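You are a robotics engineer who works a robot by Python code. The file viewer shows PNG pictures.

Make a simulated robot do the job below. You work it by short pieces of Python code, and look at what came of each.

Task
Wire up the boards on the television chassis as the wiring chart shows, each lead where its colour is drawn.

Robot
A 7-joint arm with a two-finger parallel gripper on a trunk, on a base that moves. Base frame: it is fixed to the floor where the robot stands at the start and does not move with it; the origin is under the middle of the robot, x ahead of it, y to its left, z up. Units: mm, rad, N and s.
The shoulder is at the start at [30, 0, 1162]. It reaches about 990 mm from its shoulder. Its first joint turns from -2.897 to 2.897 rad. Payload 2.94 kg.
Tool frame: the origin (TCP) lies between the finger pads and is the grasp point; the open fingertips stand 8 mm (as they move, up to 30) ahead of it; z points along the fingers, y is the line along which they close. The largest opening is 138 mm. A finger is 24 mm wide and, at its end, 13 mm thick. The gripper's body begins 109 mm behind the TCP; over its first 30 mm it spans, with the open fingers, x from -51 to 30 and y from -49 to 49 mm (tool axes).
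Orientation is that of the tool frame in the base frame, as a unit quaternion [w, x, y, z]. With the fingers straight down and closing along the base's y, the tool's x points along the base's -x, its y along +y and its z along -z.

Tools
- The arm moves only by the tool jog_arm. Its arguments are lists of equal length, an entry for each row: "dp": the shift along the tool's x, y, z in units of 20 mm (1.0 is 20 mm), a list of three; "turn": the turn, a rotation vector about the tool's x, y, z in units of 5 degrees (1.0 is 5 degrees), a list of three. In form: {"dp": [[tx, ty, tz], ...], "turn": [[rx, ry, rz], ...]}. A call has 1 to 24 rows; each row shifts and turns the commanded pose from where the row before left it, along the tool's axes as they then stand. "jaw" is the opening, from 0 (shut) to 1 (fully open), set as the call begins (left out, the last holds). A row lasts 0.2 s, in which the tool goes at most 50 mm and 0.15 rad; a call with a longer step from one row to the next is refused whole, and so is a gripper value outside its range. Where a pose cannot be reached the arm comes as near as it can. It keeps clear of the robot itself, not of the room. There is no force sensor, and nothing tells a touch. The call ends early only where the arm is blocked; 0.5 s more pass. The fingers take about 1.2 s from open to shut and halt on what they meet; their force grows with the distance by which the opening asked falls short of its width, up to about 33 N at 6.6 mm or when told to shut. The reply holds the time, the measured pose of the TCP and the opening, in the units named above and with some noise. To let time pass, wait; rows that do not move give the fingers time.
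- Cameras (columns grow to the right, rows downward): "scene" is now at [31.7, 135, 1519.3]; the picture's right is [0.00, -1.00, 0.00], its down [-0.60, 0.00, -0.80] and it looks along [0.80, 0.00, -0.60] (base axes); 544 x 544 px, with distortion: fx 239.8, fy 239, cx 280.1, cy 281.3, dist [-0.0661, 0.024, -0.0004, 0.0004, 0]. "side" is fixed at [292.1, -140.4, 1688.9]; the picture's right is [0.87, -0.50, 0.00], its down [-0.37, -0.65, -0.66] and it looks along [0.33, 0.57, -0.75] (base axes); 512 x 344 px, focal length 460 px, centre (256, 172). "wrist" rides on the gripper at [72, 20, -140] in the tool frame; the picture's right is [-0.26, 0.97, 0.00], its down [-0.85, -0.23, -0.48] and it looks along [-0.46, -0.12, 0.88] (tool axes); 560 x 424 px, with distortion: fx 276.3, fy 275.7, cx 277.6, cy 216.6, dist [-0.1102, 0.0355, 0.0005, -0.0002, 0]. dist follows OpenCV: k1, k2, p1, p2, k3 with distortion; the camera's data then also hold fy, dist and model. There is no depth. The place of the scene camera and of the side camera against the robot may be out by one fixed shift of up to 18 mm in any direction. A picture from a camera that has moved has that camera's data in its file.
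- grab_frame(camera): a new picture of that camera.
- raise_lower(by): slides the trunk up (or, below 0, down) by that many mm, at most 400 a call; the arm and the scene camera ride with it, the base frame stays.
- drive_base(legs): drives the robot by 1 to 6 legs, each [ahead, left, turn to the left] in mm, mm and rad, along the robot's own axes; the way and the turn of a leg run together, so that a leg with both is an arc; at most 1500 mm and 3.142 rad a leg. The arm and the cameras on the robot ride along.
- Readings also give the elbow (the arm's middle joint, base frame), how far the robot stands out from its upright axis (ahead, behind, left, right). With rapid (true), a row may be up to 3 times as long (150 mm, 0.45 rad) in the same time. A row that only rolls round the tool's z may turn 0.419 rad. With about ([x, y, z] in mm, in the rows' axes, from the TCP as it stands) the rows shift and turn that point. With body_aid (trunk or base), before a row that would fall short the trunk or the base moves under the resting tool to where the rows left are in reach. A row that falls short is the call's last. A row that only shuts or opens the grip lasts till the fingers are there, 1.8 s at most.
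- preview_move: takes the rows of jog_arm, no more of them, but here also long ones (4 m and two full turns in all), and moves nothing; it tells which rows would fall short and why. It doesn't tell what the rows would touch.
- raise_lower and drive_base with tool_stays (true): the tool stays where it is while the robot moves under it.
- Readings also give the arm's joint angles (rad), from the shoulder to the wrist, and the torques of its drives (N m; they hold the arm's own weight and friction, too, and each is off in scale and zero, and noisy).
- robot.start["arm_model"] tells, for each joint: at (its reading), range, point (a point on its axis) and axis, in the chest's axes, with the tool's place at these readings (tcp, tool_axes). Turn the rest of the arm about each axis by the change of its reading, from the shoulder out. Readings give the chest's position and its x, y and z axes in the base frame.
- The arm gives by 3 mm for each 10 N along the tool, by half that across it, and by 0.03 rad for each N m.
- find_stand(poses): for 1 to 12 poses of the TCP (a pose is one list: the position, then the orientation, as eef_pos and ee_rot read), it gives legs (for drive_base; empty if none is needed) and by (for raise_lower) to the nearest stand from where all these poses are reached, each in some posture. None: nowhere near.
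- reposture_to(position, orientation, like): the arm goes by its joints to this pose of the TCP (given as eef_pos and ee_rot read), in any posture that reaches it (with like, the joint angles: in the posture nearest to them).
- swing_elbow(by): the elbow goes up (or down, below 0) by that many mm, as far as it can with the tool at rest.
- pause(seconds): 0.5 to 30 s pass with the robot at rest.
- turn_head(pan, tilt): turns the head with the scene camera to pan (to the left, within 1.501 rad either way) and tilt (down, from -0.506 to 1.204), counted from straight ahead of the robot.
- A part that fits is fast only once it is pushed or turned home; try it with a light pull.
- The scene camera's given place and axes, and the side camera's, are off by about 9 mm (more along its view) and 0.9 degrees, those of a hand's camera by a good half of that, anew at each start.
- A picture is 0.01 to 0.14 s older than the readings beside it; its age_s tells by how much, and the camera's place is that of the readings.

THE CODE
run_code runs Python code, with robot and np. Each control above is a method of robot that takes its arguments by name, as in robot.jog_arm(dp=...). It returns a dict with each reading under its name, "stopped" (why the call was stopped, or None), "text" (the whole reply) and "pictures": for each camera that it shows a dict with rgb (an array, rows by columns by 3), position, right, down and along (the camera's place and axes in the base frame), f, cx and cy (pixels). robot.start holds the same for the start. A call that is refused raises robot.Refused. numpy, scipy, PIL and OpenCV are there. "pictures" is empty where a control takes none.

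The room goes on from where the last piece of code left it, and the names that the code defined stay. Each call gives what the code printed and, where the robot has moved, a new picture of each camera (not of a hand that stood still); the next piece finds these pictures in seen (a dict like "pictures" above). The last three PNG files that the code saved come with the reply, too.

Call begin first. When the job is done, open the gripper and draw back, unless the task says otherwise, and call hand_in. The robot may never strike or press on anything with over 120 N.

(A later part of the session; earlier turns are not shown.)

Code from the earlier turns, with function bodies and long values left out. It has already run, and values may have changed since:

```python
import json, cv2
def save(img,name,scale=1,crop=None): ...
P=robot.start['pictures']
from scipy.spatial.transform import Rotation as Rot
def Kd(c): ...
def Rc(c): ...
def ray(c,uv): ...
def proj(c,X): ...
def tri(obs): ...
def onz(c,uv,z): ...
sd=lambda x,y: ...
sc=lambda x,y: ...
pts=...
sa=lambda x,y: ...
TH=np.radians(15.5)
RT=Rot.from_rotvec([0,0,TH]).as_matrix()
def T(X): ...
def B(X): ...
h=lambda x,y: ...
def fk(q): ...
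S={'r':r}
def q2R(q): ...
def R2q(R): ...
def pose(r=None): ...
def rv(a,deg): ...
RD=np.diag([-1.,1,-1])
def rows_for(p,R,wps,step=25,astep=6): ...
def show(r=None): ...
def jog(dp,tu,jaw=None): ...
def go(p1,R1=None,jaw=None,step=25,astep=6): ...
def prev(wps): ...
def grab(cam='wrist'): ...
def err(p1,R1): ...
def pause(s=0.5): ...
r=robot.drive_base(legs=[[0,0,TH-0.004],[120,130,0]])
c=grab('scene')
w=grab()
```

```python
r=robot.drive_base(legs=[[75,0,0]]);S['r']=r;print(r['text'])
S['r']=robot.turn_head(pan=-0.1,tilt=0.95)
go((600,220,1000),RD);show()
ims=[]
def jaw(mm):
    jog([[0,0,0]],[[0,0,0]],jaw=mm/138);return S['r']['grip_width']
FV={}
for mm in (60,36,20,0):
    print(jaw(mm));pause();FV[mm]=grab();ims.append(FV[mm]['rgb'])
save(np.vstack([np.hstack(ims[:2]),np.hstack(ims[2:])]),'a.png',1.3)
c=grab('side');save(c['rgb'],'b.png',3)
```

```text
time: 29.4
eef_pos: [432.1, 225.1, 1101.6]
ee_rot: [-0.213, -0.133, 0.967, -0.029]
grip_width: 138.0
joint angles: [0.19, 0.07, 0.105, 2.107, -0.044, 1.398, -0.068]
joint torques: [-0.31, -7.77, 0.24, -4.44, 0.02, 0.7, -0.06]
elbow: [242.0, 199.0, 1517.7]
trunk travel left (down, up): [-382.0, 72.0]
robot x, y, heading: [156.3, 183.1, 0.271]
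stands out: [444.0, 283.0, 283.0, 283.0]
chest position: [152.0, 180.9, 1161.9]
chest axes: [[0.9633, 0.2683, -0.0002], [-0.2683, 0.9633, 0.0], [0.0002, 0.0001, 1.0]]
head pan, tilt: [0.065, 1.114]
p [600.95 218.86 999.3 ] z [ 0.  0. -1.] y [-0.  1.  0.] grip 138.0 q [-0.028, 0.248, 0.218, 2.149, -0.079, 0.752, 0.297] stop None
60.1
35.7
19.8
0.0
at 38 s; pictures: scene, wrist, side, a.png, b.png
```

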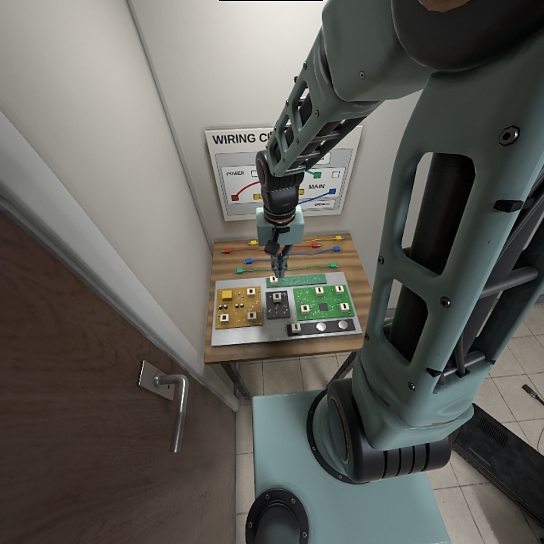

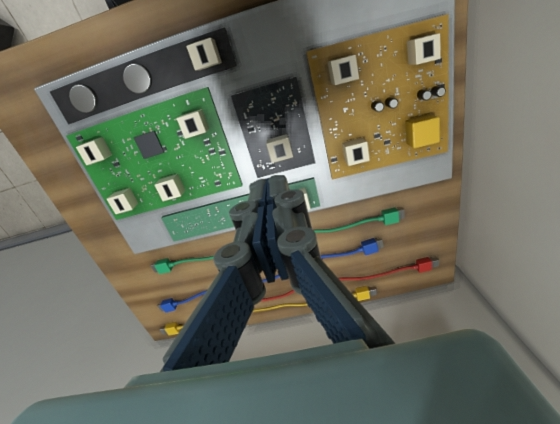

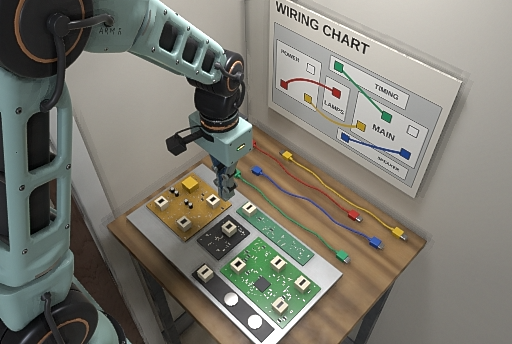

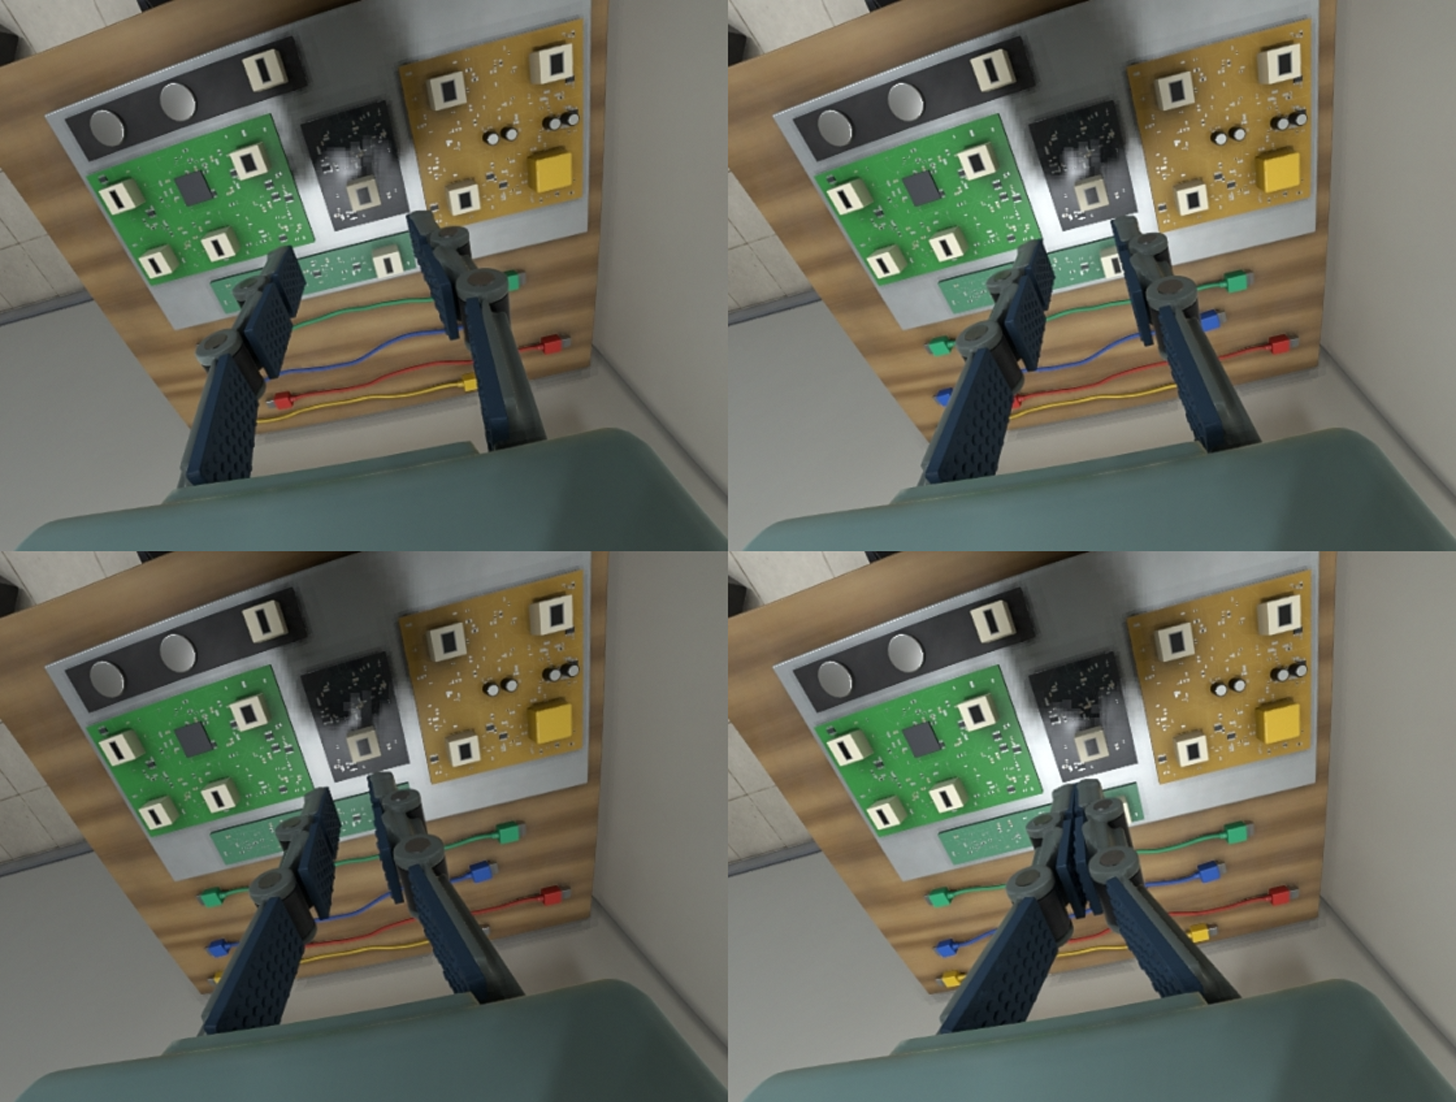

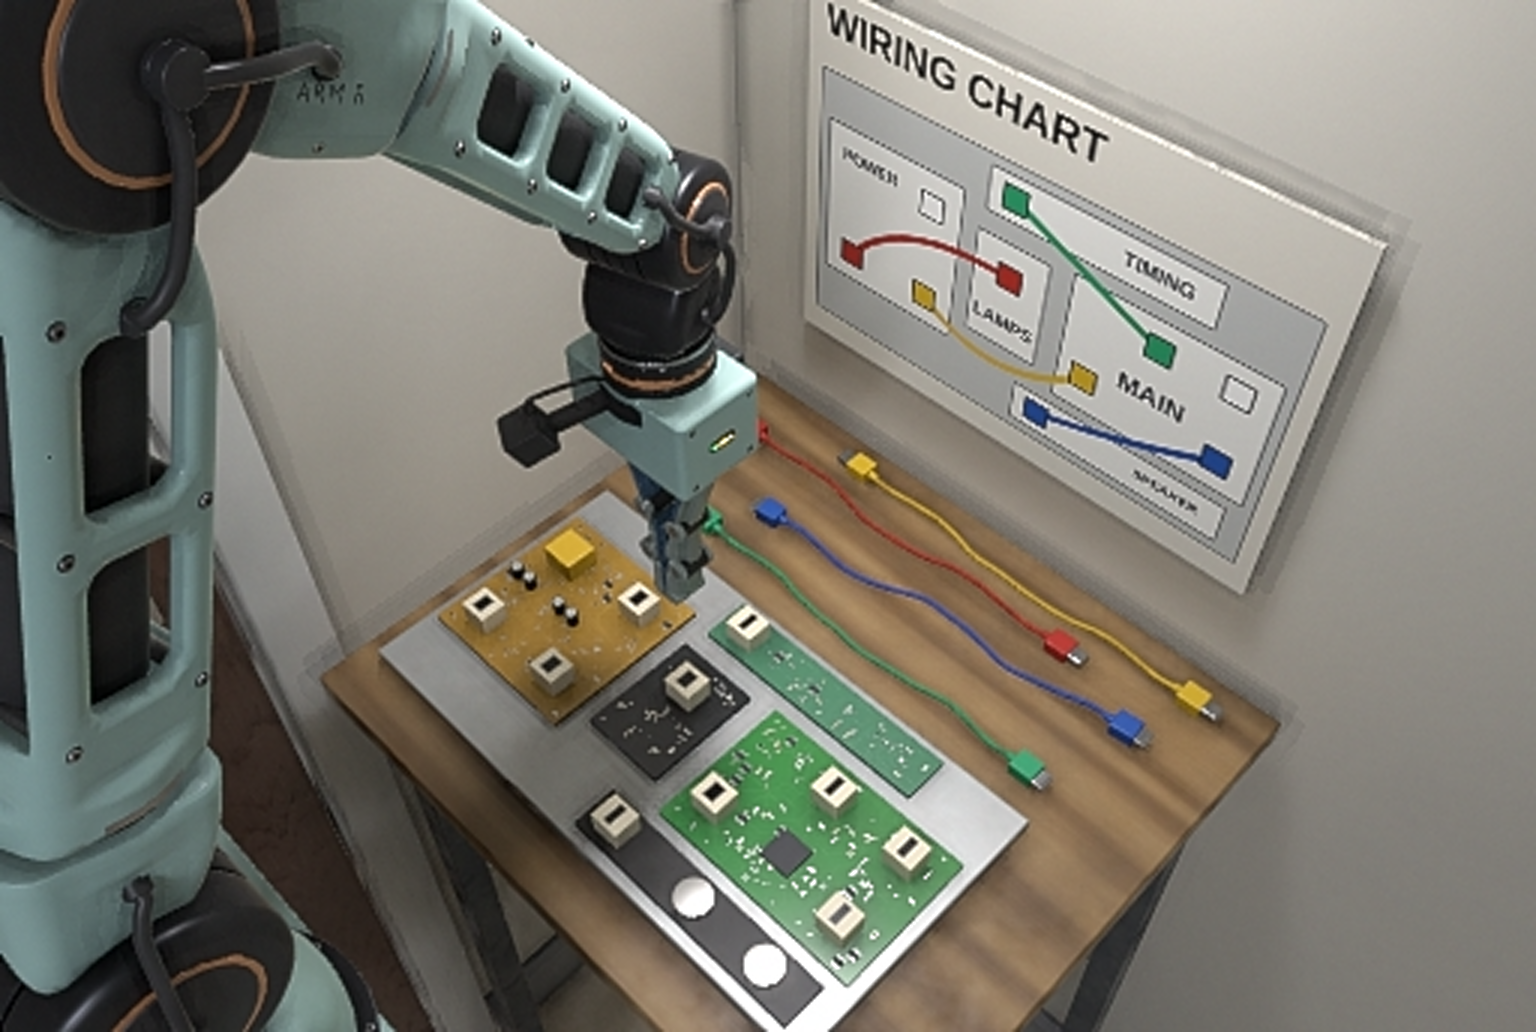

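```python
def ori(psi,beta):
    a=np.radians(psi);b=np.radians(beta);d=np.array([np.cos(a),np.sin(a),0]);up=np.array([0,0,1.])
    z=d*np.sin(b)-up*np.cos(b);x=d*np.cos(b)+up*np.sin(b)
    return np.array([x,np.cross(z,x),z]).T
V=[]
def view(p,R,**k):
    ok=go(p,R,**k);pause();c=grab();V.append(c);show();print('   elbow',T(S['r']['elbow']));return ok
jaw(138)
for p,R in [((580,300,920),ori(180,15)),((580,110,920),ori(180,15)),((600,200,960),ori(180,0)),((580,140,930),ori(225,10)),((580,120,920),ori(270,20)),((580,290,920),ori(270,20)),((590,200,930),ori(270,-10)),((580,200,920),ori(270,-30))]:
    if not view(p,R):break
def sheet(cs,name,n=3,scale=1):
    ims=[c['rgb'] if isinstance(c,dict) else c for c in cs]
    while len(ims)%n: ims.append(np.zeros_like(ims[0]))
    save(np.vstack([np.hstack(ims[i:i+n]) for i in range(0,len(ims),n)]),name,scale)
sheet(V,'a.png')
```

```text
p [580.51 300.08 918.3 ] z [-0.26  0.   -0.97] y [0. 1. 0.] grip 138.3 q [-0.168, 0.586, 0.253, 1.944, -0.049, 0.867, 0.436] stop None
   elbow [ 448.07  178.76 1442.  ]
p [579.78 111.1  920.1 ] z [-0.26  0.   -0.97] y [0. 1. 0.] grip 138.3 q [0.176, 0.513, 0.145, 2.061, -0.108, 0.836, 0.047] stop None
   elbow [ 430.98  100.69 1455.6 ]
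p [598.99 198.34 960.5 ] z [-0. -0. -1.] y [-0.  1. -0.] grip 138.3 q [0.0, 0.316, 0.194, 2.19, -0.103, 0.646, 0.265] stop None
   elbow [ 370.51  141.22 1493.2 ]
p [580.03 140.09 931.6 ] z [-0.13 -0.12 -0.98] y [-0.71  0.71  0.  ] grip 138.3 q [0.129, 0.428, 0.265, 2.171, -0.33, 0.73, -0.398] stop None
   elbow [ 404.21  118.28 1475.6 ]
p [580.38 119.65 919.2 ] z [ 0.   -0.34 -0.94] y [-1. -0. -0.] grip 138.3 q [0.038, 0.442, 0.293, 2.271, -0.784, 0.691, -0.663] stop None
   elbow [ 410.76  135.15 1472.6 ]
p [579.15 290.7  919.2 ] z [ 0.   -0.34 -0.94] y [-1. -0. -0.] grip 138.3 q [-0.269, 0.581, 0.412, 2.035, -0.654, 0.902, -0.428] stop None
   elbow [ 438.26  208.15 1444.1 ]
p [590.64 200.03 930.7 ] z [ 0.    0.17 -0.98] y [-1.   -0.01 -0.  ] grip 138.3 q [0.571, 0.463, 0.709, 2.255, -0.248, 0.522, -1.279] stop None
   elbow [ 393.5    56.08 1475.3 ]
p [579.59 200.61 920.5 ] z [ 0.    0.5  -0.86] y [-1. -0. -0.] grip 138.3 q [1.007, 0.721, 0.941, 2.276, -0.096, 0.49, -1.66] stop None
   elbow [ 385.45  -64.24 1417.6 ]
at 57 s; pictures: scene, wrist, side, a.png
```

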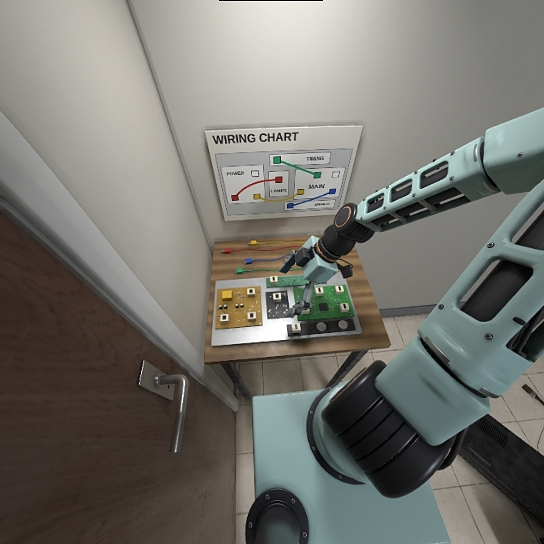

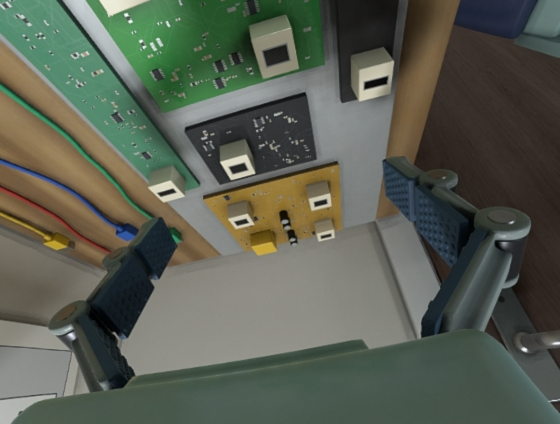

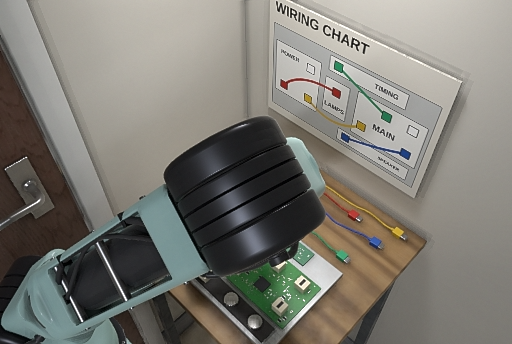

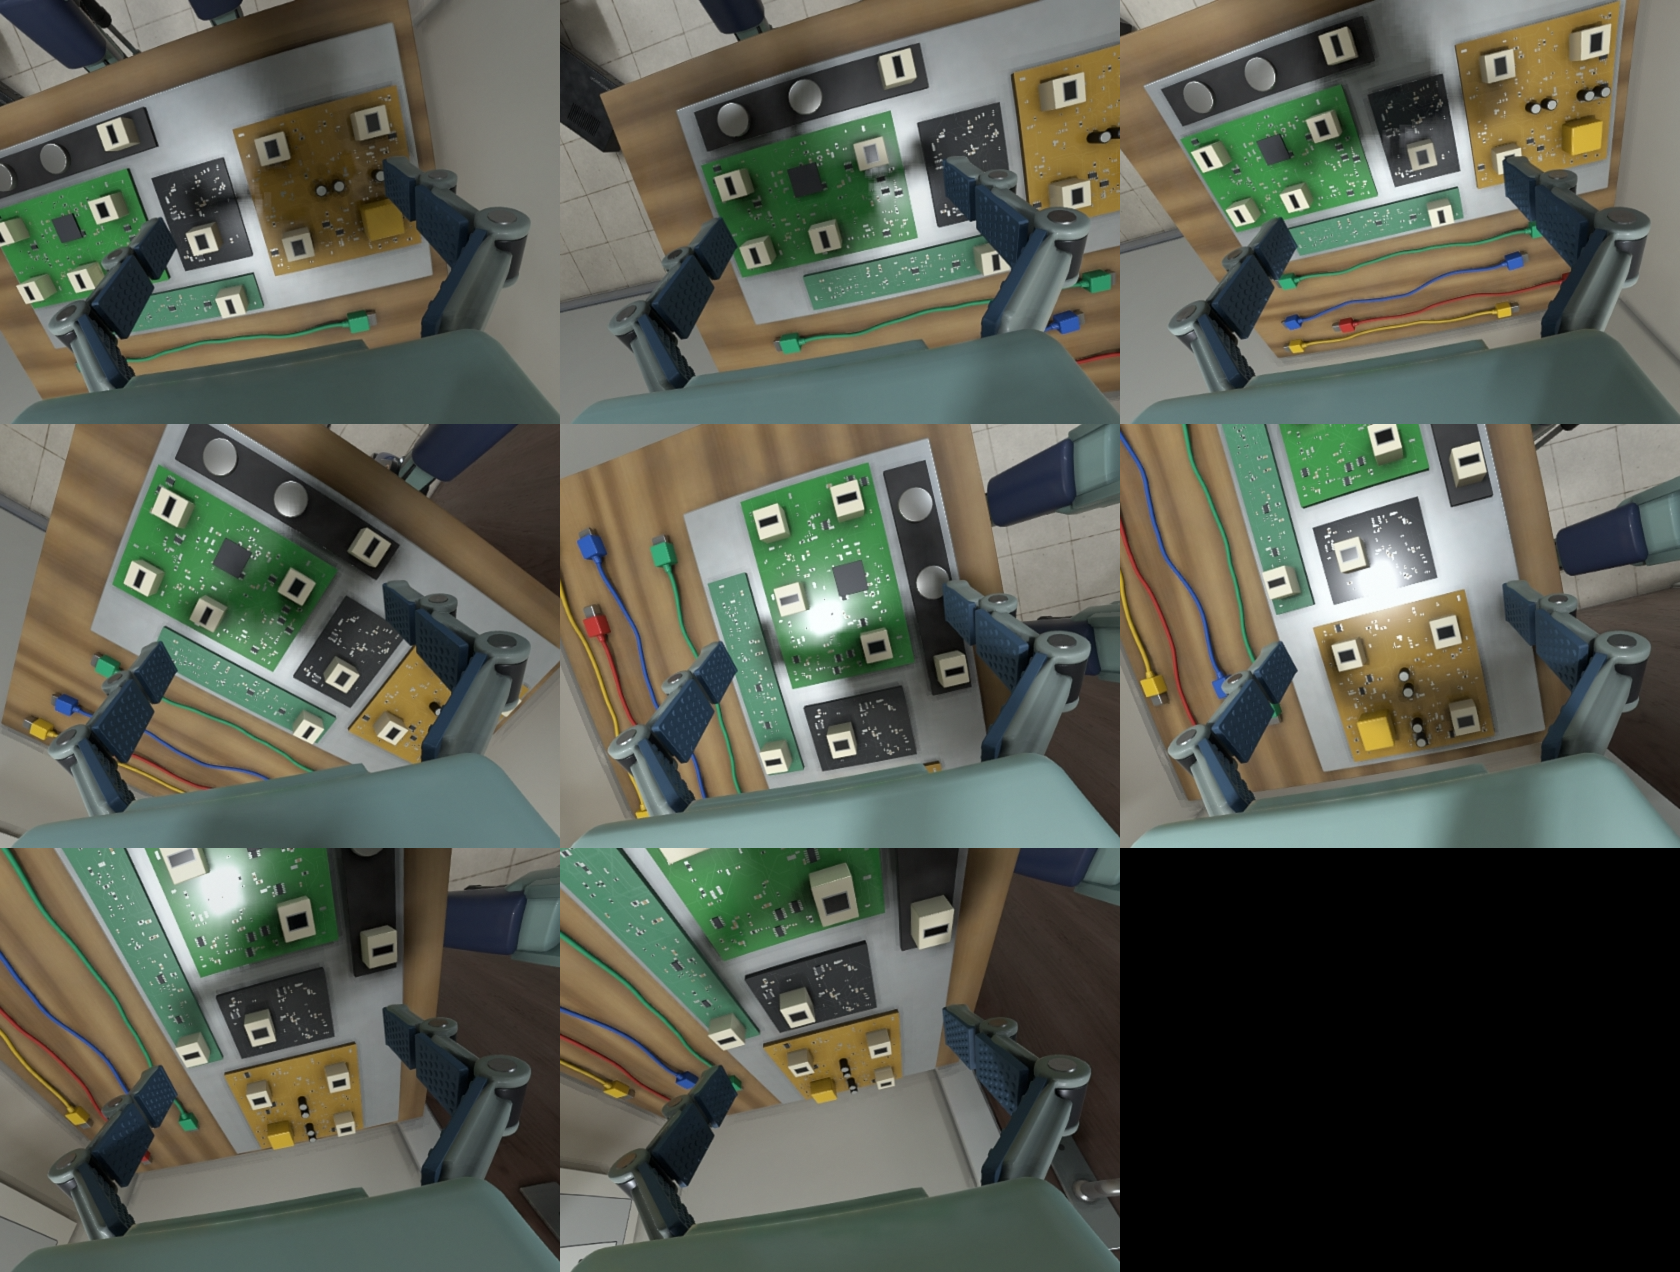

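```python
n0=len(V)
for p,R in [((580,60,920),ori(270,-30)),((580,160,930),ori(270,45)),((580,200,950),ori(200,20)),((580,160,930),ori(135,15)),((580,100,920),ori(90,20)),((580,250,920),ori(90,35)),((580,130,930),ori(90,-10)),((770,300,900),ori(180,10)),((770,60,900),ori(180,10))]:
    if abs(p[0]-pose()[0][0])>100: go((650,200,960),R)
    if not view(p,R):break
sheet(V[n0:],'a.png')
```

```text
p [580.64  60.33 919.6 ] z [ 0.    0.5  -0.86] y [-1. -0. -0.] grip 138.3 q [1.271, 0.791, 0.897, 2.103, -0.182, 0.75, -1.888] stop None
   elbow [ 331.85 -118.7  1399.9 ]
p [581.28 159.56 930.4 ] z [-0.01 -0.71 -0.7 ] y [-1.    0.01  0.01] grip 138.3 q [-0.262, 0.677, 0.34, 2.075, -0.922, 1.197, -0.278] stop None
   elbow [ 466.3   208.57 1421.1 ]
p [578.97 199.12 950.9 ] z [-0.32 -0.12 -0.94] y [-0.34  0.94  0.  ] grip 138.3 q [0.065, 0.536, 0.342, 1.96, -0.232, 1.038, 0.07] stop None
   elbow [ 439.39  131.77 1454.  ]
p [579.17 161.29 928.2 ] z [-0.17  0.18 -0.97] y [0.71 0.71 0.  ] grip 138.3 q [0.19, 0.456, 0.154, 2.135, 0.157, 0.75, 0.614] stop None
   elbow [ 411.5   102.66 1469.8 ]
p [580.3  100.27 922.4 ] z [-0.01  0.35 -0.94] y [ 1.    0.   -0.01] grip 138.3 q [0.421, 0.449, 0.086, 2.215, 0.482, 0.667, 0.822] stop None
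   elbow [ 395.96   60.48 1471.9 ]
p [579.77 247.67 917.2 ] z [ 0.    0.57 -0.82] y [ 1. -0.  0.] grip 138.3 q [0.421, 0.529, 0.344, 2.295, 0.852, 0.586, 0.686] stop None
   elbow [ 420.03   56.71 1455.7 ]
p [582.19 131.4  931.2 ] z [-0.   -0.17 -0.98] y [ 1.   -0.01  0.  ] grip 138.3 q [-0.401, 0.368, -0.309, 2.278, -0.124, 0.534, 1.798] stop None
   elbow [ 376.21  187.58 1486.1 ]
p [771.07 302.44 901.8 ] z [-0.17  0.01 -0.99] y [0.   1.   0.01] grip 138.3 q [-0.148, 0.946, 0.216, 1.264, -0.134, 1.105, 0.363] stop None
   elbow [ 532.13  188.14 1344.7 ]
p [769.38  59.87 898.8 ] z [-0.17  0.   -0.98] y [0. 1. 0.] grip 138.3 q [0.222, 0.897, 0.155, 1.361, -0.159, 1.07, -0.021] stop None
   elbow [ 523.28   69.8  1363.6 ]
at 86 s; pictures: scene, wrist, side, a.png
```

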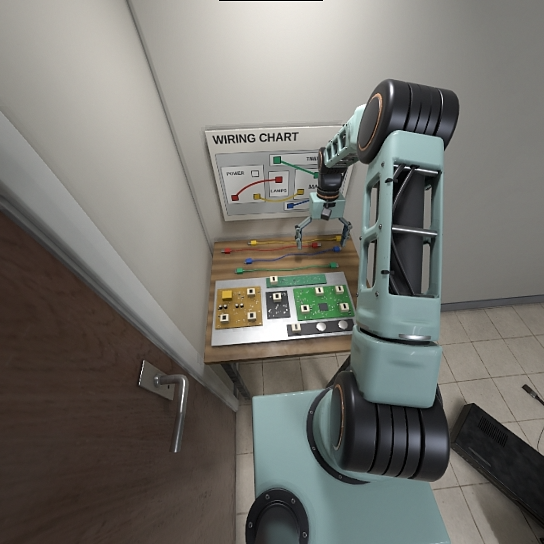

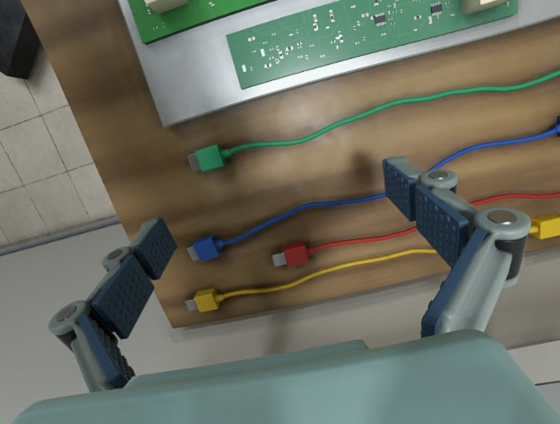

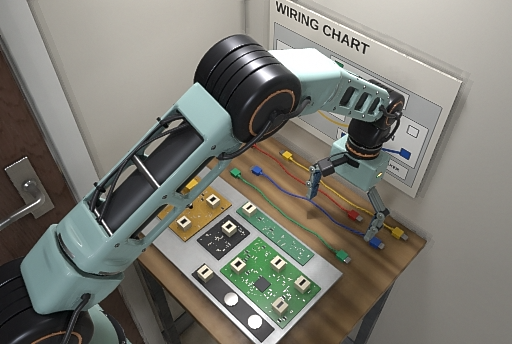

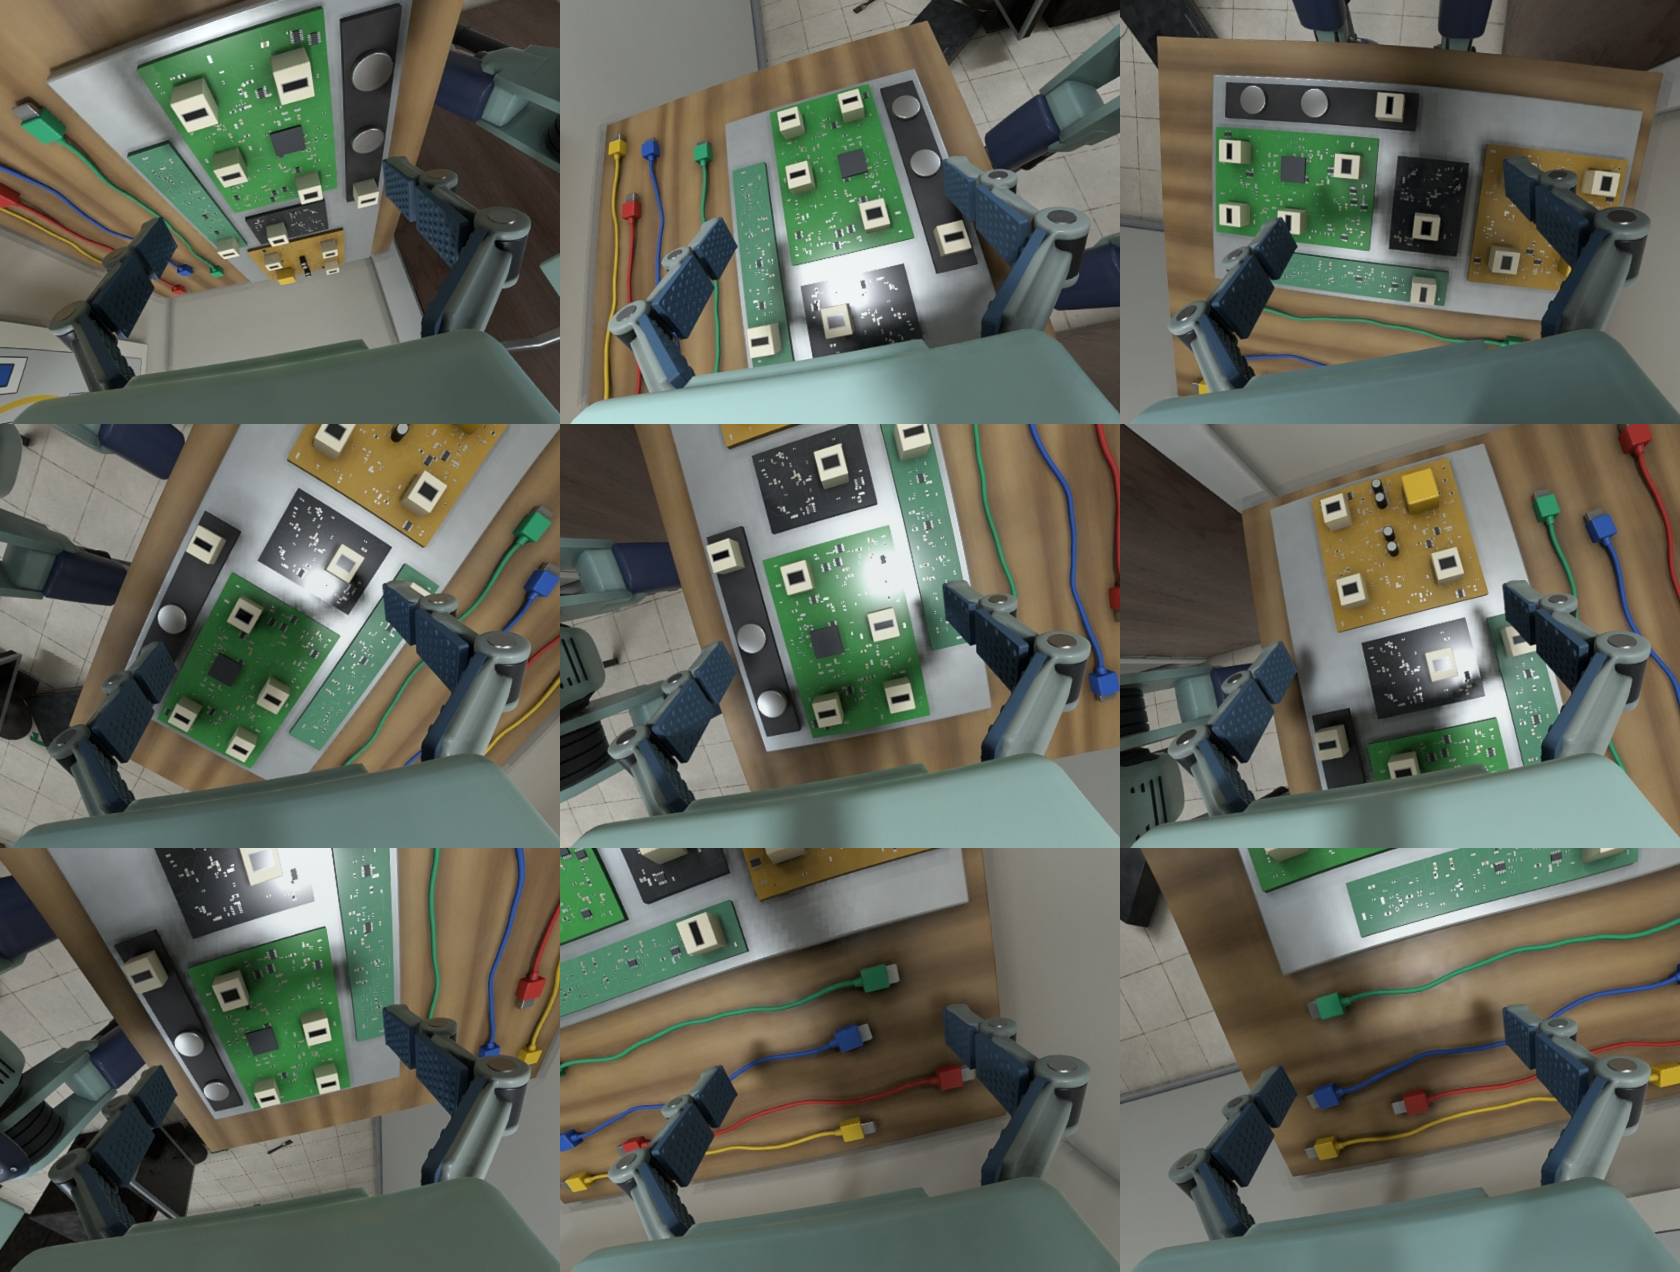

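```python
from scipy.optimize import least_squares
from scipy import ndimage as ndi
CAL=np.zeros(6)
def orth(R):
    U,_,Vt=np.linalg.svd(R);return U@Vt
def cam(c,cal=None):
    cal=CAL if cal is None else cal
    R=orth(RT.T@Rc(c));p=T(c['position'])
    if abs(c['f']-276.3)<1:
        p=p+R@cal[:3];R=R@Rot.from_rotvec(cal[3:6]).as_matrix()
    if 'fix' in c:
        p,R=c['fix']
    return p,R
def pr_(c,Y):
    K,d=Kd(c);x=Y[:,0]/Y[:,2];y=Y[:,1]/Y[:,2];r2=x*x+y*y;k=1+d[0]*r2+d[1]*r2*r2
    xd=x*k+2*d[2]*x*y+d[3]*(r2+2*x*x);yd=y*k+d[2]*(r2+2*y*y)+2*d[3]*x*y
    return np.stack([K[0,0]*xd+K[0,2],K[1,1]*yd+K[1,2]],1)
def pr(c,X,cal=None):
    p,R=cam(c,cal);return pr_(c,(np.atleast_2d(X)-p)@R)
def rayT(c,uv):
    K,d=Kd(c);q=cv2.undistortPointsIter(np.array([[uv]],float),K,d,None,None,(3,50,1e-9))[0,0]
    p,R=cam(c);v=R@np.array([q[0],q[1],1.]);return p,v/np.linalg.norm(v)
def onzT(c,uv,z):
    o,v=rayT(c,uv);return o+v*(z-o[2])/v[2]
def triT(obs):
    A=np.zeros((3,3));b=np.zeros(3);rs=[]
    for c,uv in obs:
        o,v=rayT(c,uv);M=np.eye(3)-np.outer(v,v);A+=M;b+=M@o;rs.append((o,M))
    X=np.linalg.solve(A,b);return X,np.array([np.linalg.norm(M@(X-o)) for o,M in rs])
def rect(c,ctr,hw=30,res=4,hh=None):
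    # top view: picture up = +u, picture left = +v
    hh=hh or hw
    a=(np.arange(int(2*hh*res))+.5)/res-hh;b=(np.arange(int(2*hw*res))+.5)/res-hw
    U,W=np.meshgrid(ctr[0]-a,ctr[1]-b,indexing='ij')
    X=np.stack([U,W,np.full_like(U,ctr[2])],-1)
    uv=pr(c,X.reshape(-1,3)).reshape(U.shape+(2,)).astype(np.float32)
    return cv2.remap(c['rgb'],uv[...,0],uv[...,1],cv2.INTER_CUBIC),X
SK={k:T(tri([(P['side'],sd(*a)),(P['scene'],sc(*b))])[0]) for k,(a,b) in pts.items() if k[1]=='_'}
def slot(c,ctr,hw=24):
    p,R=cam(c);Y=(ctr-p)@R
    if Y[2]<30: return None
    uv=pr(c,ctr)[0]
    if not(8<uv[0]<552 and 8<uv[1]<350) or np.hypot(Y[0],Y[1])/Y[2]>1.5: return None
    im,X=rect(c,ctr,hw);g=im.astype(float).mean(2)
    best=None
    for th in np.linspace(g.min()+20,g.max()-15,9):
        lab,n=ndi.label(g<th)
        for i,sl in enumerate(ndi.find_objects(lab)):
            m=lab==i+1;A=m.sum()/16
            if not 50<A<230: continue
            if sl[0].start==0 or sl[1].start==0 or sl[0].stop==g.shape[0] or sl[1].stop==g.shape[1]: continue
            d1=ndi.binary_dilation(m,iterations=6);ring=ndi.binary_dilation(d1,iterations=3)&~d1
            hi=np.median(g[ring]);lo=np.median(g[m])
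            if np.percentile(g[ring],3)<lo+.6*(hi-lo) or hi-lo<35: continue
            col=im[ring].mean(0)
            if col[0]<col[1]*.93 or col[2]<.6*col[0]: continue
            sc_=-abs(th-(hi+lo)/2)/(hi-lo)
            if best is None or sc_>best[0]: best=(sc_,d1,hi,lo)
    if best is None: return None
    _,d1,hi,lo=best
    wt=np.clip(((hi-g)/(hi-lo)-.25)/.5,0,1)*d1
    C=(X*wt[...,None]).sum((0,1))/wt.sum();D=(X-C)[...,:2].reshape(-1,2);cov=(D*wt.reshape(-1,1)).T@D/wt.sum()
    ev,evec=np.linalg.eigh(cov);e=evec[:,1]*np.sign(evec[0,1])
    return dict(X=C,uv=pr(c,C)[0],size=np.sqrt(12*ev[::-1]),ang=np.degrees(np.arctan2(e[1],e[0])))
def detect():
    O=[]
    for i,c in enumerate(V):
        for k in SK:
            s=slot(c,SK[k])
            if s: O.append((i,k,s))
    return O
def BA(O):
    global CAL
    ks=list(SK)
    def f(x):
        return np.concatenate([pr(V[i],x[6+3*ks.index(k):9+3*ks.index(k)],x[:6])[0]-s['uv'] for i,k,s in O])
    x0=np.concatenate([CAL]+[SK[k] for k in ks])
    res=least_squares(f,x0,loss='soft_l1',f_scale=.7,x_scale=[1,1,1,.005,.005,.005]+[1]*30)
    CAL=res.x[:6]
    for j,k in enumerate(ks):SK[k]=res.x[6+3*j:9+3*j]
    return res.fun.reshape(-1,2)
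for it in range(2):
    O=detect();e=BA(O);print(len(O),'rms',np.sqrt((e**2).mean()),CAL[:3],np.degrees(CAL[3:]))
for k in SK: print(k,SK[k],sum(o[1]==k for o in O),np.median([o[2]['size'] for o in O if o[1]==k],0),np.median([o[2]['ang'] for o in O if o[1]==k]).round(1))
for i in range(len(V)):
    m=[j for j,o in enumerate(O) if o[0]==i]
    if m: print(i,len(m),e[m].mean(0),e[m].std(0))
```

```text
102 rms 1.176544303300089 [ 0.99  0.17 -4.86] [-0.77  0.79  0.54]
107 rms 0.6743060188996465 [ 1.01 -0.45 -4.79] [-0.91  0.79  0.51]
P_red [546.75 384.8  856.76] 8 [13.28  9.44] -0.3
P_yel [546.29 305.05 856.23] 8 [13.24  9.39] -0.0
P_free [630.98 304.91 856.27] 10 [13.25  9.4 ] 0.0
L_red [606.15 224.82 855.87] 10 [13.29  9.4 ] -0.1
T_grn [672.64 229.57 856.67] 11 [15.4   5.97] 0.0
M_yel [555.74 145.33 855.12] 14 [13.31  9.39] -0.4
M_grn [615.67  89.48 854.84] 10 [15.51  6.02] -0.1
M_free [615.34  24.29 855.1 ] 11 [15.48  5.98] -0.1
M_blu [550.35  24.58 854.9 ] 10 [15.5   5.93] 0.1
S_blu [497.73 180.51 855.42] 15 [15.53  5.98] 0.0
0 9 [ 0.63 -0.28] [0.24 0.17]
1 6 [-0.21  0.34] [0.31 0.14]
2 9 [-1.44 -0.74] [0.33 0.27]
3 8 [0.04 1.04] [0.28 0.51]
4 7 [0.78 0.21] [0.39 0.24]
5 7 [-0.13 -0.28] [0.29 0.16]
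6 7 [-0.26  0.3 ] [0.16 0.1 ]
7 7 [-0.29 -0.41] [0.24 0.63]
8 10 [0.06 0.47] [0.27 0.32]
9 6 [0.11 0.09] [0.33 0.27]
10 8 [ 0.08 -1.04] [0.3  0.24]
11 6 [-0.37  1.22] [0.23 0.13]
12 6 [-0.11 -0.46] [0.33 0.36]
13 5 [ 0.05 -0.25] [0.42 0.57]
14 5 [1.22 0.06] [0.22 0.21]
15 1 [0.61 1.13] [0. 0.]
at 86 s; pictures: none, as the robot has not moved
```

```python
def camv(c,cal,d):
    p,R=cam({k:v for k,v in c.items() if k!='fix'},cal);tp=c['pose'][0];dR=Rot.from_rotvec(d[3:]).as_matrix()
    return tp+dR@(p-tp)+d[:3],dR@R
def BA2(O):
    global CAL
    ks=list(SK);vs=sorted(set(o[0] for o in O))
    by={i:([ks.index(o[1]) for o in O if o[0]==i],np.array([o[2]['uv'] for o in O if o[0]==i])) for i in vs}
    def f(x):
        X=x[6:36].reshape(-1,3);out=[]
        for j,i in enumerate(vs):
            d=x[36+6*j:42+6*j];p,R=camv(V[i],x[:6],d)
            out.append(((pr_(V[i],(X[by[i][0]]-p)@R)-by[i][1])/.15).ravel())
        for j,i in enumerate(vs):
            d=x[36+6*j:42+6*j];out.append(np.r_[d[:3]/.5,d[3:]/.003])
        out.append((X[:,2]-X[:,2].mean())/.1)
        return np.concatenate(out)
    x0=np.concatenate([CAL]+[SK[k] for k in ks]+[np.zeros(6*len(vs))])
    res=least_squares(f,x0,loss='soft_l1',f_scale=2,x_scale=[1,1,1,.005,.005,.005]+[1]*30+[1,1,1,.005,.005,.005]*len(vs))
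    CAL=res.x[:6]
    for j,k in enumerate(ks):SK[k]=res.x[6+3*j:9+3*j]
    for j,i in enumerate(vs):
        d=res.x[36+6*j:42+6*j];V[i]['fix']=camv(V[i],CAL,d);print(i,d[:3],np.degrees(d[3:]))
    print('rms px',np.sqrt((res.fun[:2*len(O)]**2).mean())*.15)
BA2(O);print(CAL[:3],np.degrees(CAL[3:]))
for k in SK:print(k,SK[k])
def crop(c,X,hw=30,s=8):
    uv=pr(c,X)[0] if len(X)==3 else X
    M=np.array([[s,0,-(uv[0]-hw)*s],[0,s,-(uv[1]-hw)*s]],float)
    return cv2.warpAffine(c['rgb'],M,(2*hw*s,2*hw*s),flags=cv2.INTER_CUBIC)
sheet([crop(V[8],(738,12,830),35,7),crop(V[16],(738,12,830),35,7),crop(V[11],(738,342,830),35,7),crop(V[16],(838,58,830),35,7),crop(V[8],SK['M_blu']-[0,0,8],35,7),crop(V[7],SK['M_yel']-[0,0,8],35,7)],'a.png')
```

```text
0 [-0.35  0.4   0.17] [ 0.05  0.02 -0.01]
1 [-0.06 -0.12  0.25] [-0.01  0.02 -0.08]
2 [-0.88 -1.05 -1.13] [-0.06  0.03 -0.02]
3 [ 0.93  0.69 -0.7 ] [ 0.02 -0.01 -0.  ]
4 [-0.36  0.69 -0.73] [-0.02  0.07  0.02]
5 [ 0.12 -0.28  0.29] [-0.07  0.02 -0.02]
6 [ 0.26 -0.08  0.08] [ 0.05  0.   -0.05]
7 [ 0.01 -0.97 -0.08] [ 0.09 -0.12  0.01]
8 [-0.02  0.18  1.03] [ 0.07 -0.05  0.05]
9 [-0.02  0.06 -0.55] [-0.06 -0.02 -0.03]
10 [-0.87  0.02 -0.71] [-0.02  0.07 -0.03]
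11 [ 0.06 -1.04  0.77] [0.01 0.07 0.  ]
12 [-0.19  0.78  0.57] [0.04 0.05 0.02]
13 [0.08 0.26 0.98] [-0.08 -0.01  0.05]
14 [ 0.65 -0.39  0.07] [ 0.03 -0.05 -0.01]
15 [ 0.62  0.37 -0.31] [ 0.08 -0.11  0.01]
rms px 0.1088490198534054
[ 1.74  0.76 -4.46] [-0.65  0.66  0.47]
P_red [546.55 385.11 855.89]
P_yel [546.28 305.22 855.86]
P_free [631.17 304.93 855.84]
L_red [605.87 224.97 855.92]
T_grn [672.79 229.77 855.89]
M_yel [555.67 145.37 855.85]
M_grn [615.39  90.12 855.87]
M_free [615.09  25.22 855.9 ]
M_blu [550.23  25.44 855.88]
S_blu [497.81 180.51 855.89]
at 86 s; pictures: a.png
```

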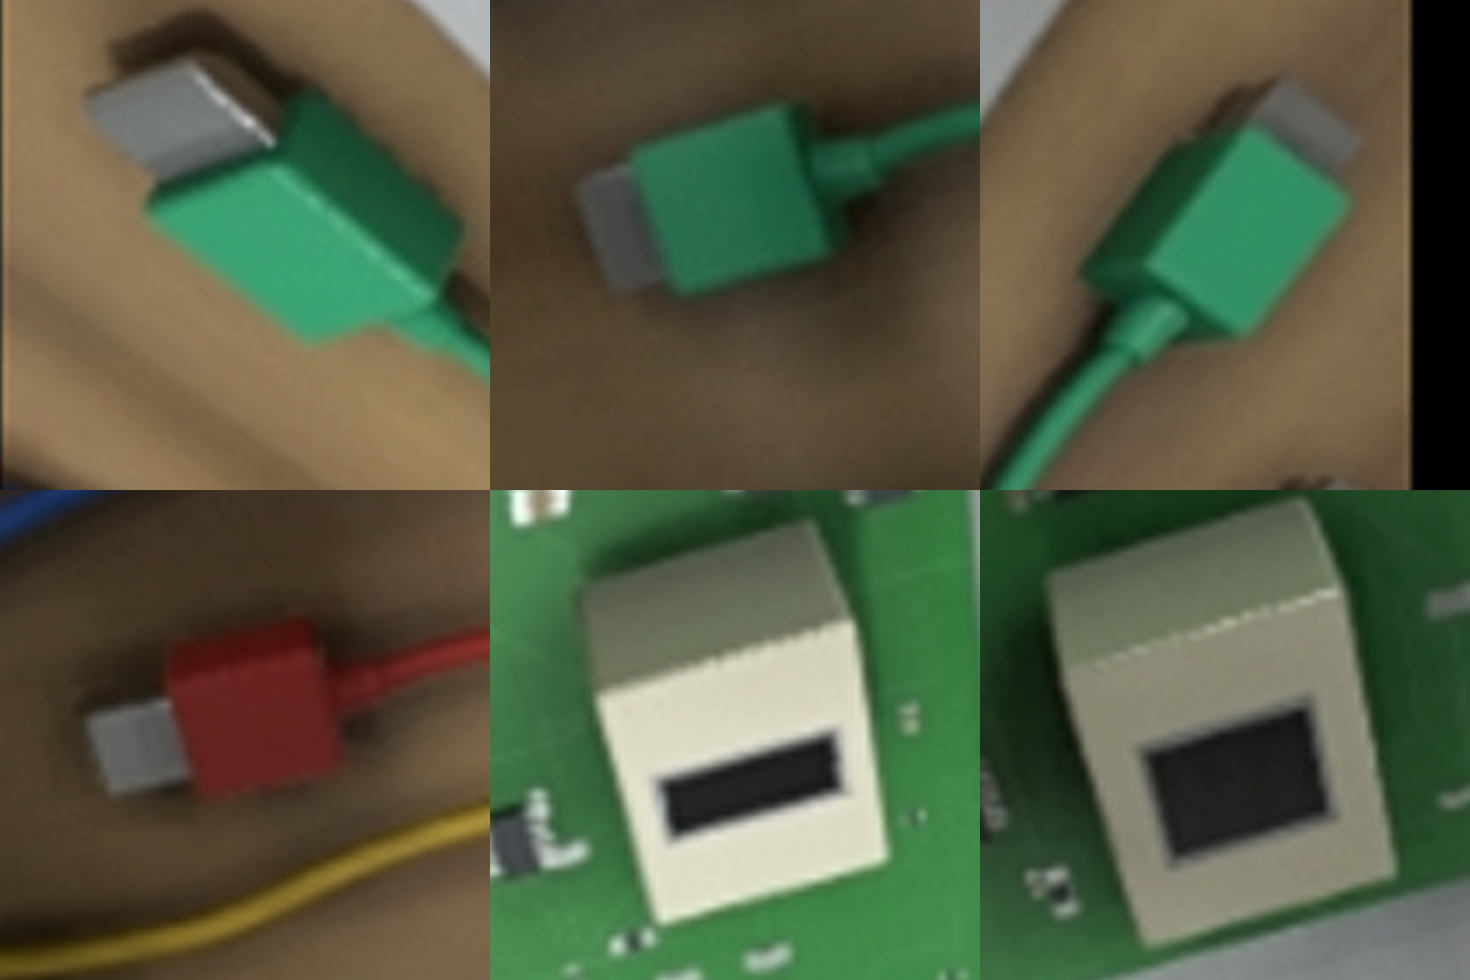

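```python
def uncrop(c,X,xy,hw=30,s=8):
    uv=pr(c,X)[0] if len(X)==3 else np.array(X);return uv-hw+np.array(xy)/s
X0=(738,12,830)
A={'fn':((276,146),(142,150)),'ff':((148,208),(192,296)),'rn':((436,292),(296,107)),'rf':((312,343),(340,255)),'bn':((192,60),(86,180)),'bf':((86,100),(124,293))}
for k,(a,b) in A.items():
    print(k,*triT([(V[8],uncrop(V[8],X0,a,35,7)),(V[16],uncrop(V[16],X0,b,35,7))]))
for a in [(305,90),(462,222)]:
    o,v=rayT(V[8],uncrop(V[8],X0,a,35,7))
    for uu in (727,728,729): print(o+v*(uu-o[0])/v[0])
for k,c,ps in [('M_blu',V[8],[(597-490,693-490),(853-490,622-490),(887-490,858-490),(660-490,922-490),(660-490,780-490),(838-490,732-490),(845-490,792-490),(671-490,840-490)]),('M_yel',V[7],[(1068-980,673-490),(1342-980,595-490),(1396-980,875-490),(1146-980,946-490),(1140-980,748-490),(1313-980,697-490),(1336-980,816-490),(1170-980,866-490)])]:
    print(k,np.array([onzT(c,uncrop(c,SK[k]-[0,0,8],p,35,7),855.9)-SK[k] for p in ps])[:,:2])
im=[rect(V[i],np.array(X),40,6)[0] for i,X in [(16,(738,12,833)),(16,(815,-20,833)),(16,(838,58,833)),(15,(738,342,833)),(15,(782,312,833)),(15,(870,292,833))]]
sheet(im,'a.png')
```

```text
fn [724.33   3.88 830.26] [0.16 0.16]
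ff [741.65   4.49 830.99] [0.4 0.4]
rn [724.6   23.27 831.22] [0.06 0.06]
rf [741.74  23.28 831.85] [0.36 0.36]
bn [725.75  -4.87 827.22] [0.08 0.08]
bf [739.44  -4.94 826.75] [0.39 0.39]
[727.     4.96 818.53]
[728.     5.44 817.41]
[729.     5.93 816.29]
[727.    24.29 817.61]
[728.    24.89 816.48]
[729.    25.49 815.35]
M_blu [[ 10.79 -12.38]
 [-10.66 -12.16]
 [-10.69  10.97]
 [ 10.55  11.09]
 [  7.5   -2.99]
 [ -8.08  -2.77]
 [ -7.87   3.12]
 [  7.81   3.05]]
M_yel [[ 10.36 -12.15]
 [-10.63 -11.74]
 [-10.84  11.39]
 [ 10.7   11.24]
 [  6.72  -5.07]
 [ -7.05  -4.99]
 [ -6.95   4.9 ]
 [  6.96   5.  ]]
at 86 s; pictures: a.png
```

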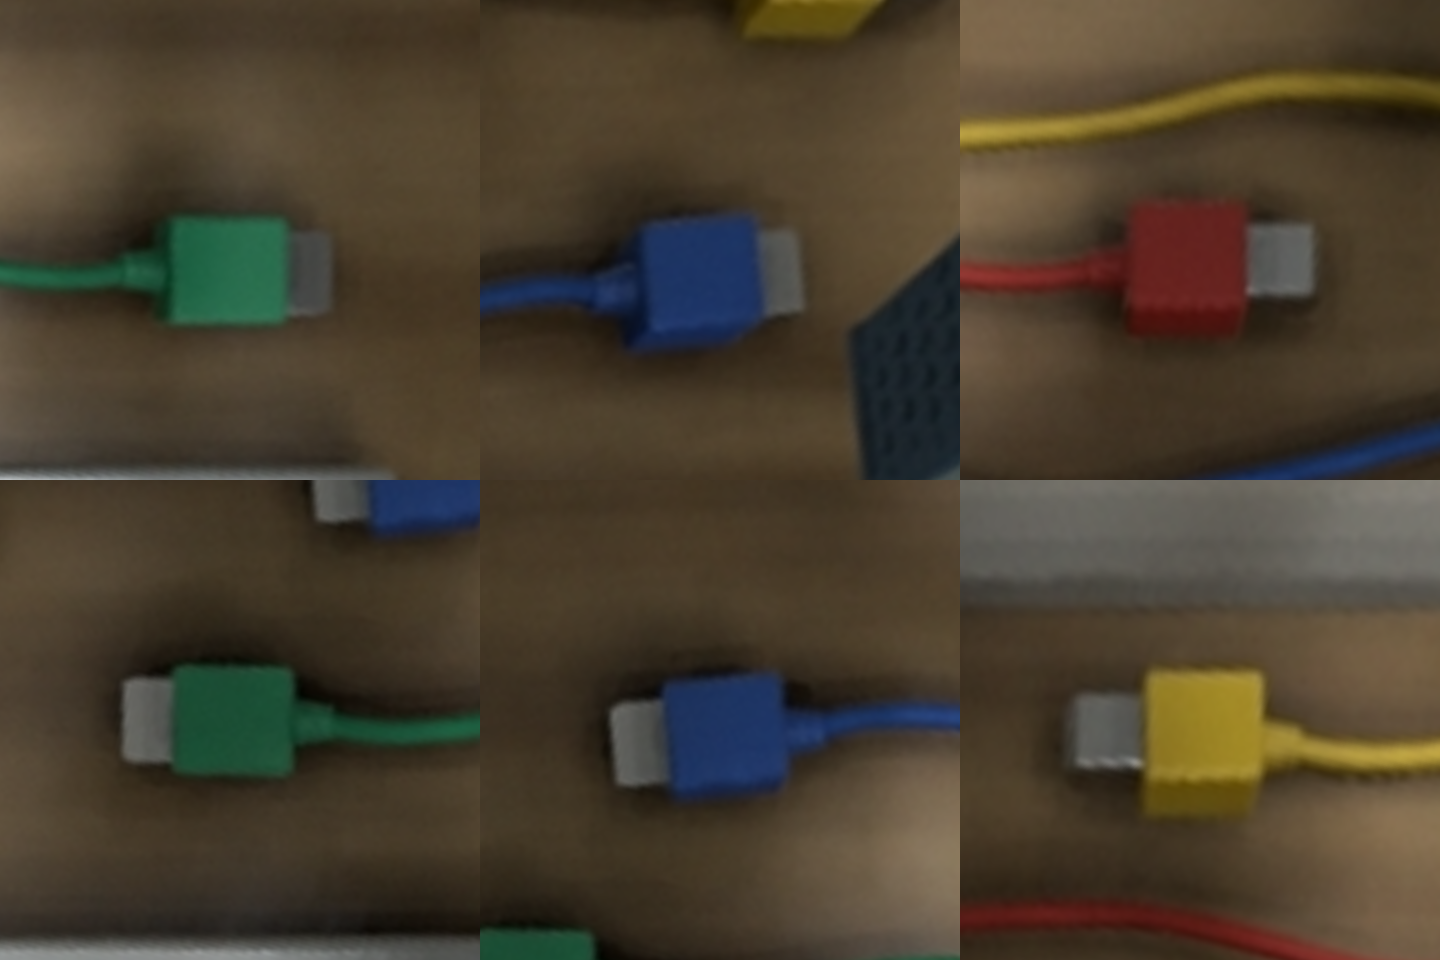

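```python
def camtool():
    ps=[];Rs=[]
    for c in V:
        p,R=cam({k:v for k,v in c.items() if k!='fix'},np.zeros(6));tp,tR=c['pose'];ps.append(tR.T@(p-tp));Rs.append(tR.T@R)
    print('spread',np.std(ps,0))
    return np.mean(ps,0),Rot.from_matrix(Rs).mean().as_matrix()
pN,RN=camtool();print(pN,RN)
pC=pN+RN@CAL[:3];RC=RN@Rot.from_rotvec(CAL[3:]).as_matrix();print(pC)
def prT(X): return pr_(V[0],(np.atleast_2d(X)-pC)@RC)
def drawl(im,uv,ctr,hw,s,col=(255,0,255),closed=False):
    q=((np.array(uv)-np.array(ctr)+hw)*s*16).round().astype(np.int32)
    cv2.polylines(im,[q.reshape(-1,1,2)],closed,col,1,cv2.LINE_AA,4)
ims=[]
for mm in (60,36,20,0):
    ctr=np.array([270.,200]);im=crop(FV[mm],ctr,70,5);w_=FV[mm]['grip']/2
    for sg in (1,-1):
        drawl(im,prT([[12,sg*w_,0],[12,sg*w_,30],[-12,sg*w_,30],[-12,sg*w_,0]]),ctr,70,5)
    ims.append(im)
sheet(ims,'a.png',2)
```

```text
spread [1.07 0.83 0.93]
[  72.4    19.57 -139.46] [[-0.26 -0.85 -0.46]
 [ 0.97 -0.23 -0.13]
 [ 0.   -0.48  0.88]]
[  73.34   21.63 -143.75]
at 86 s; pictures: a.png
```

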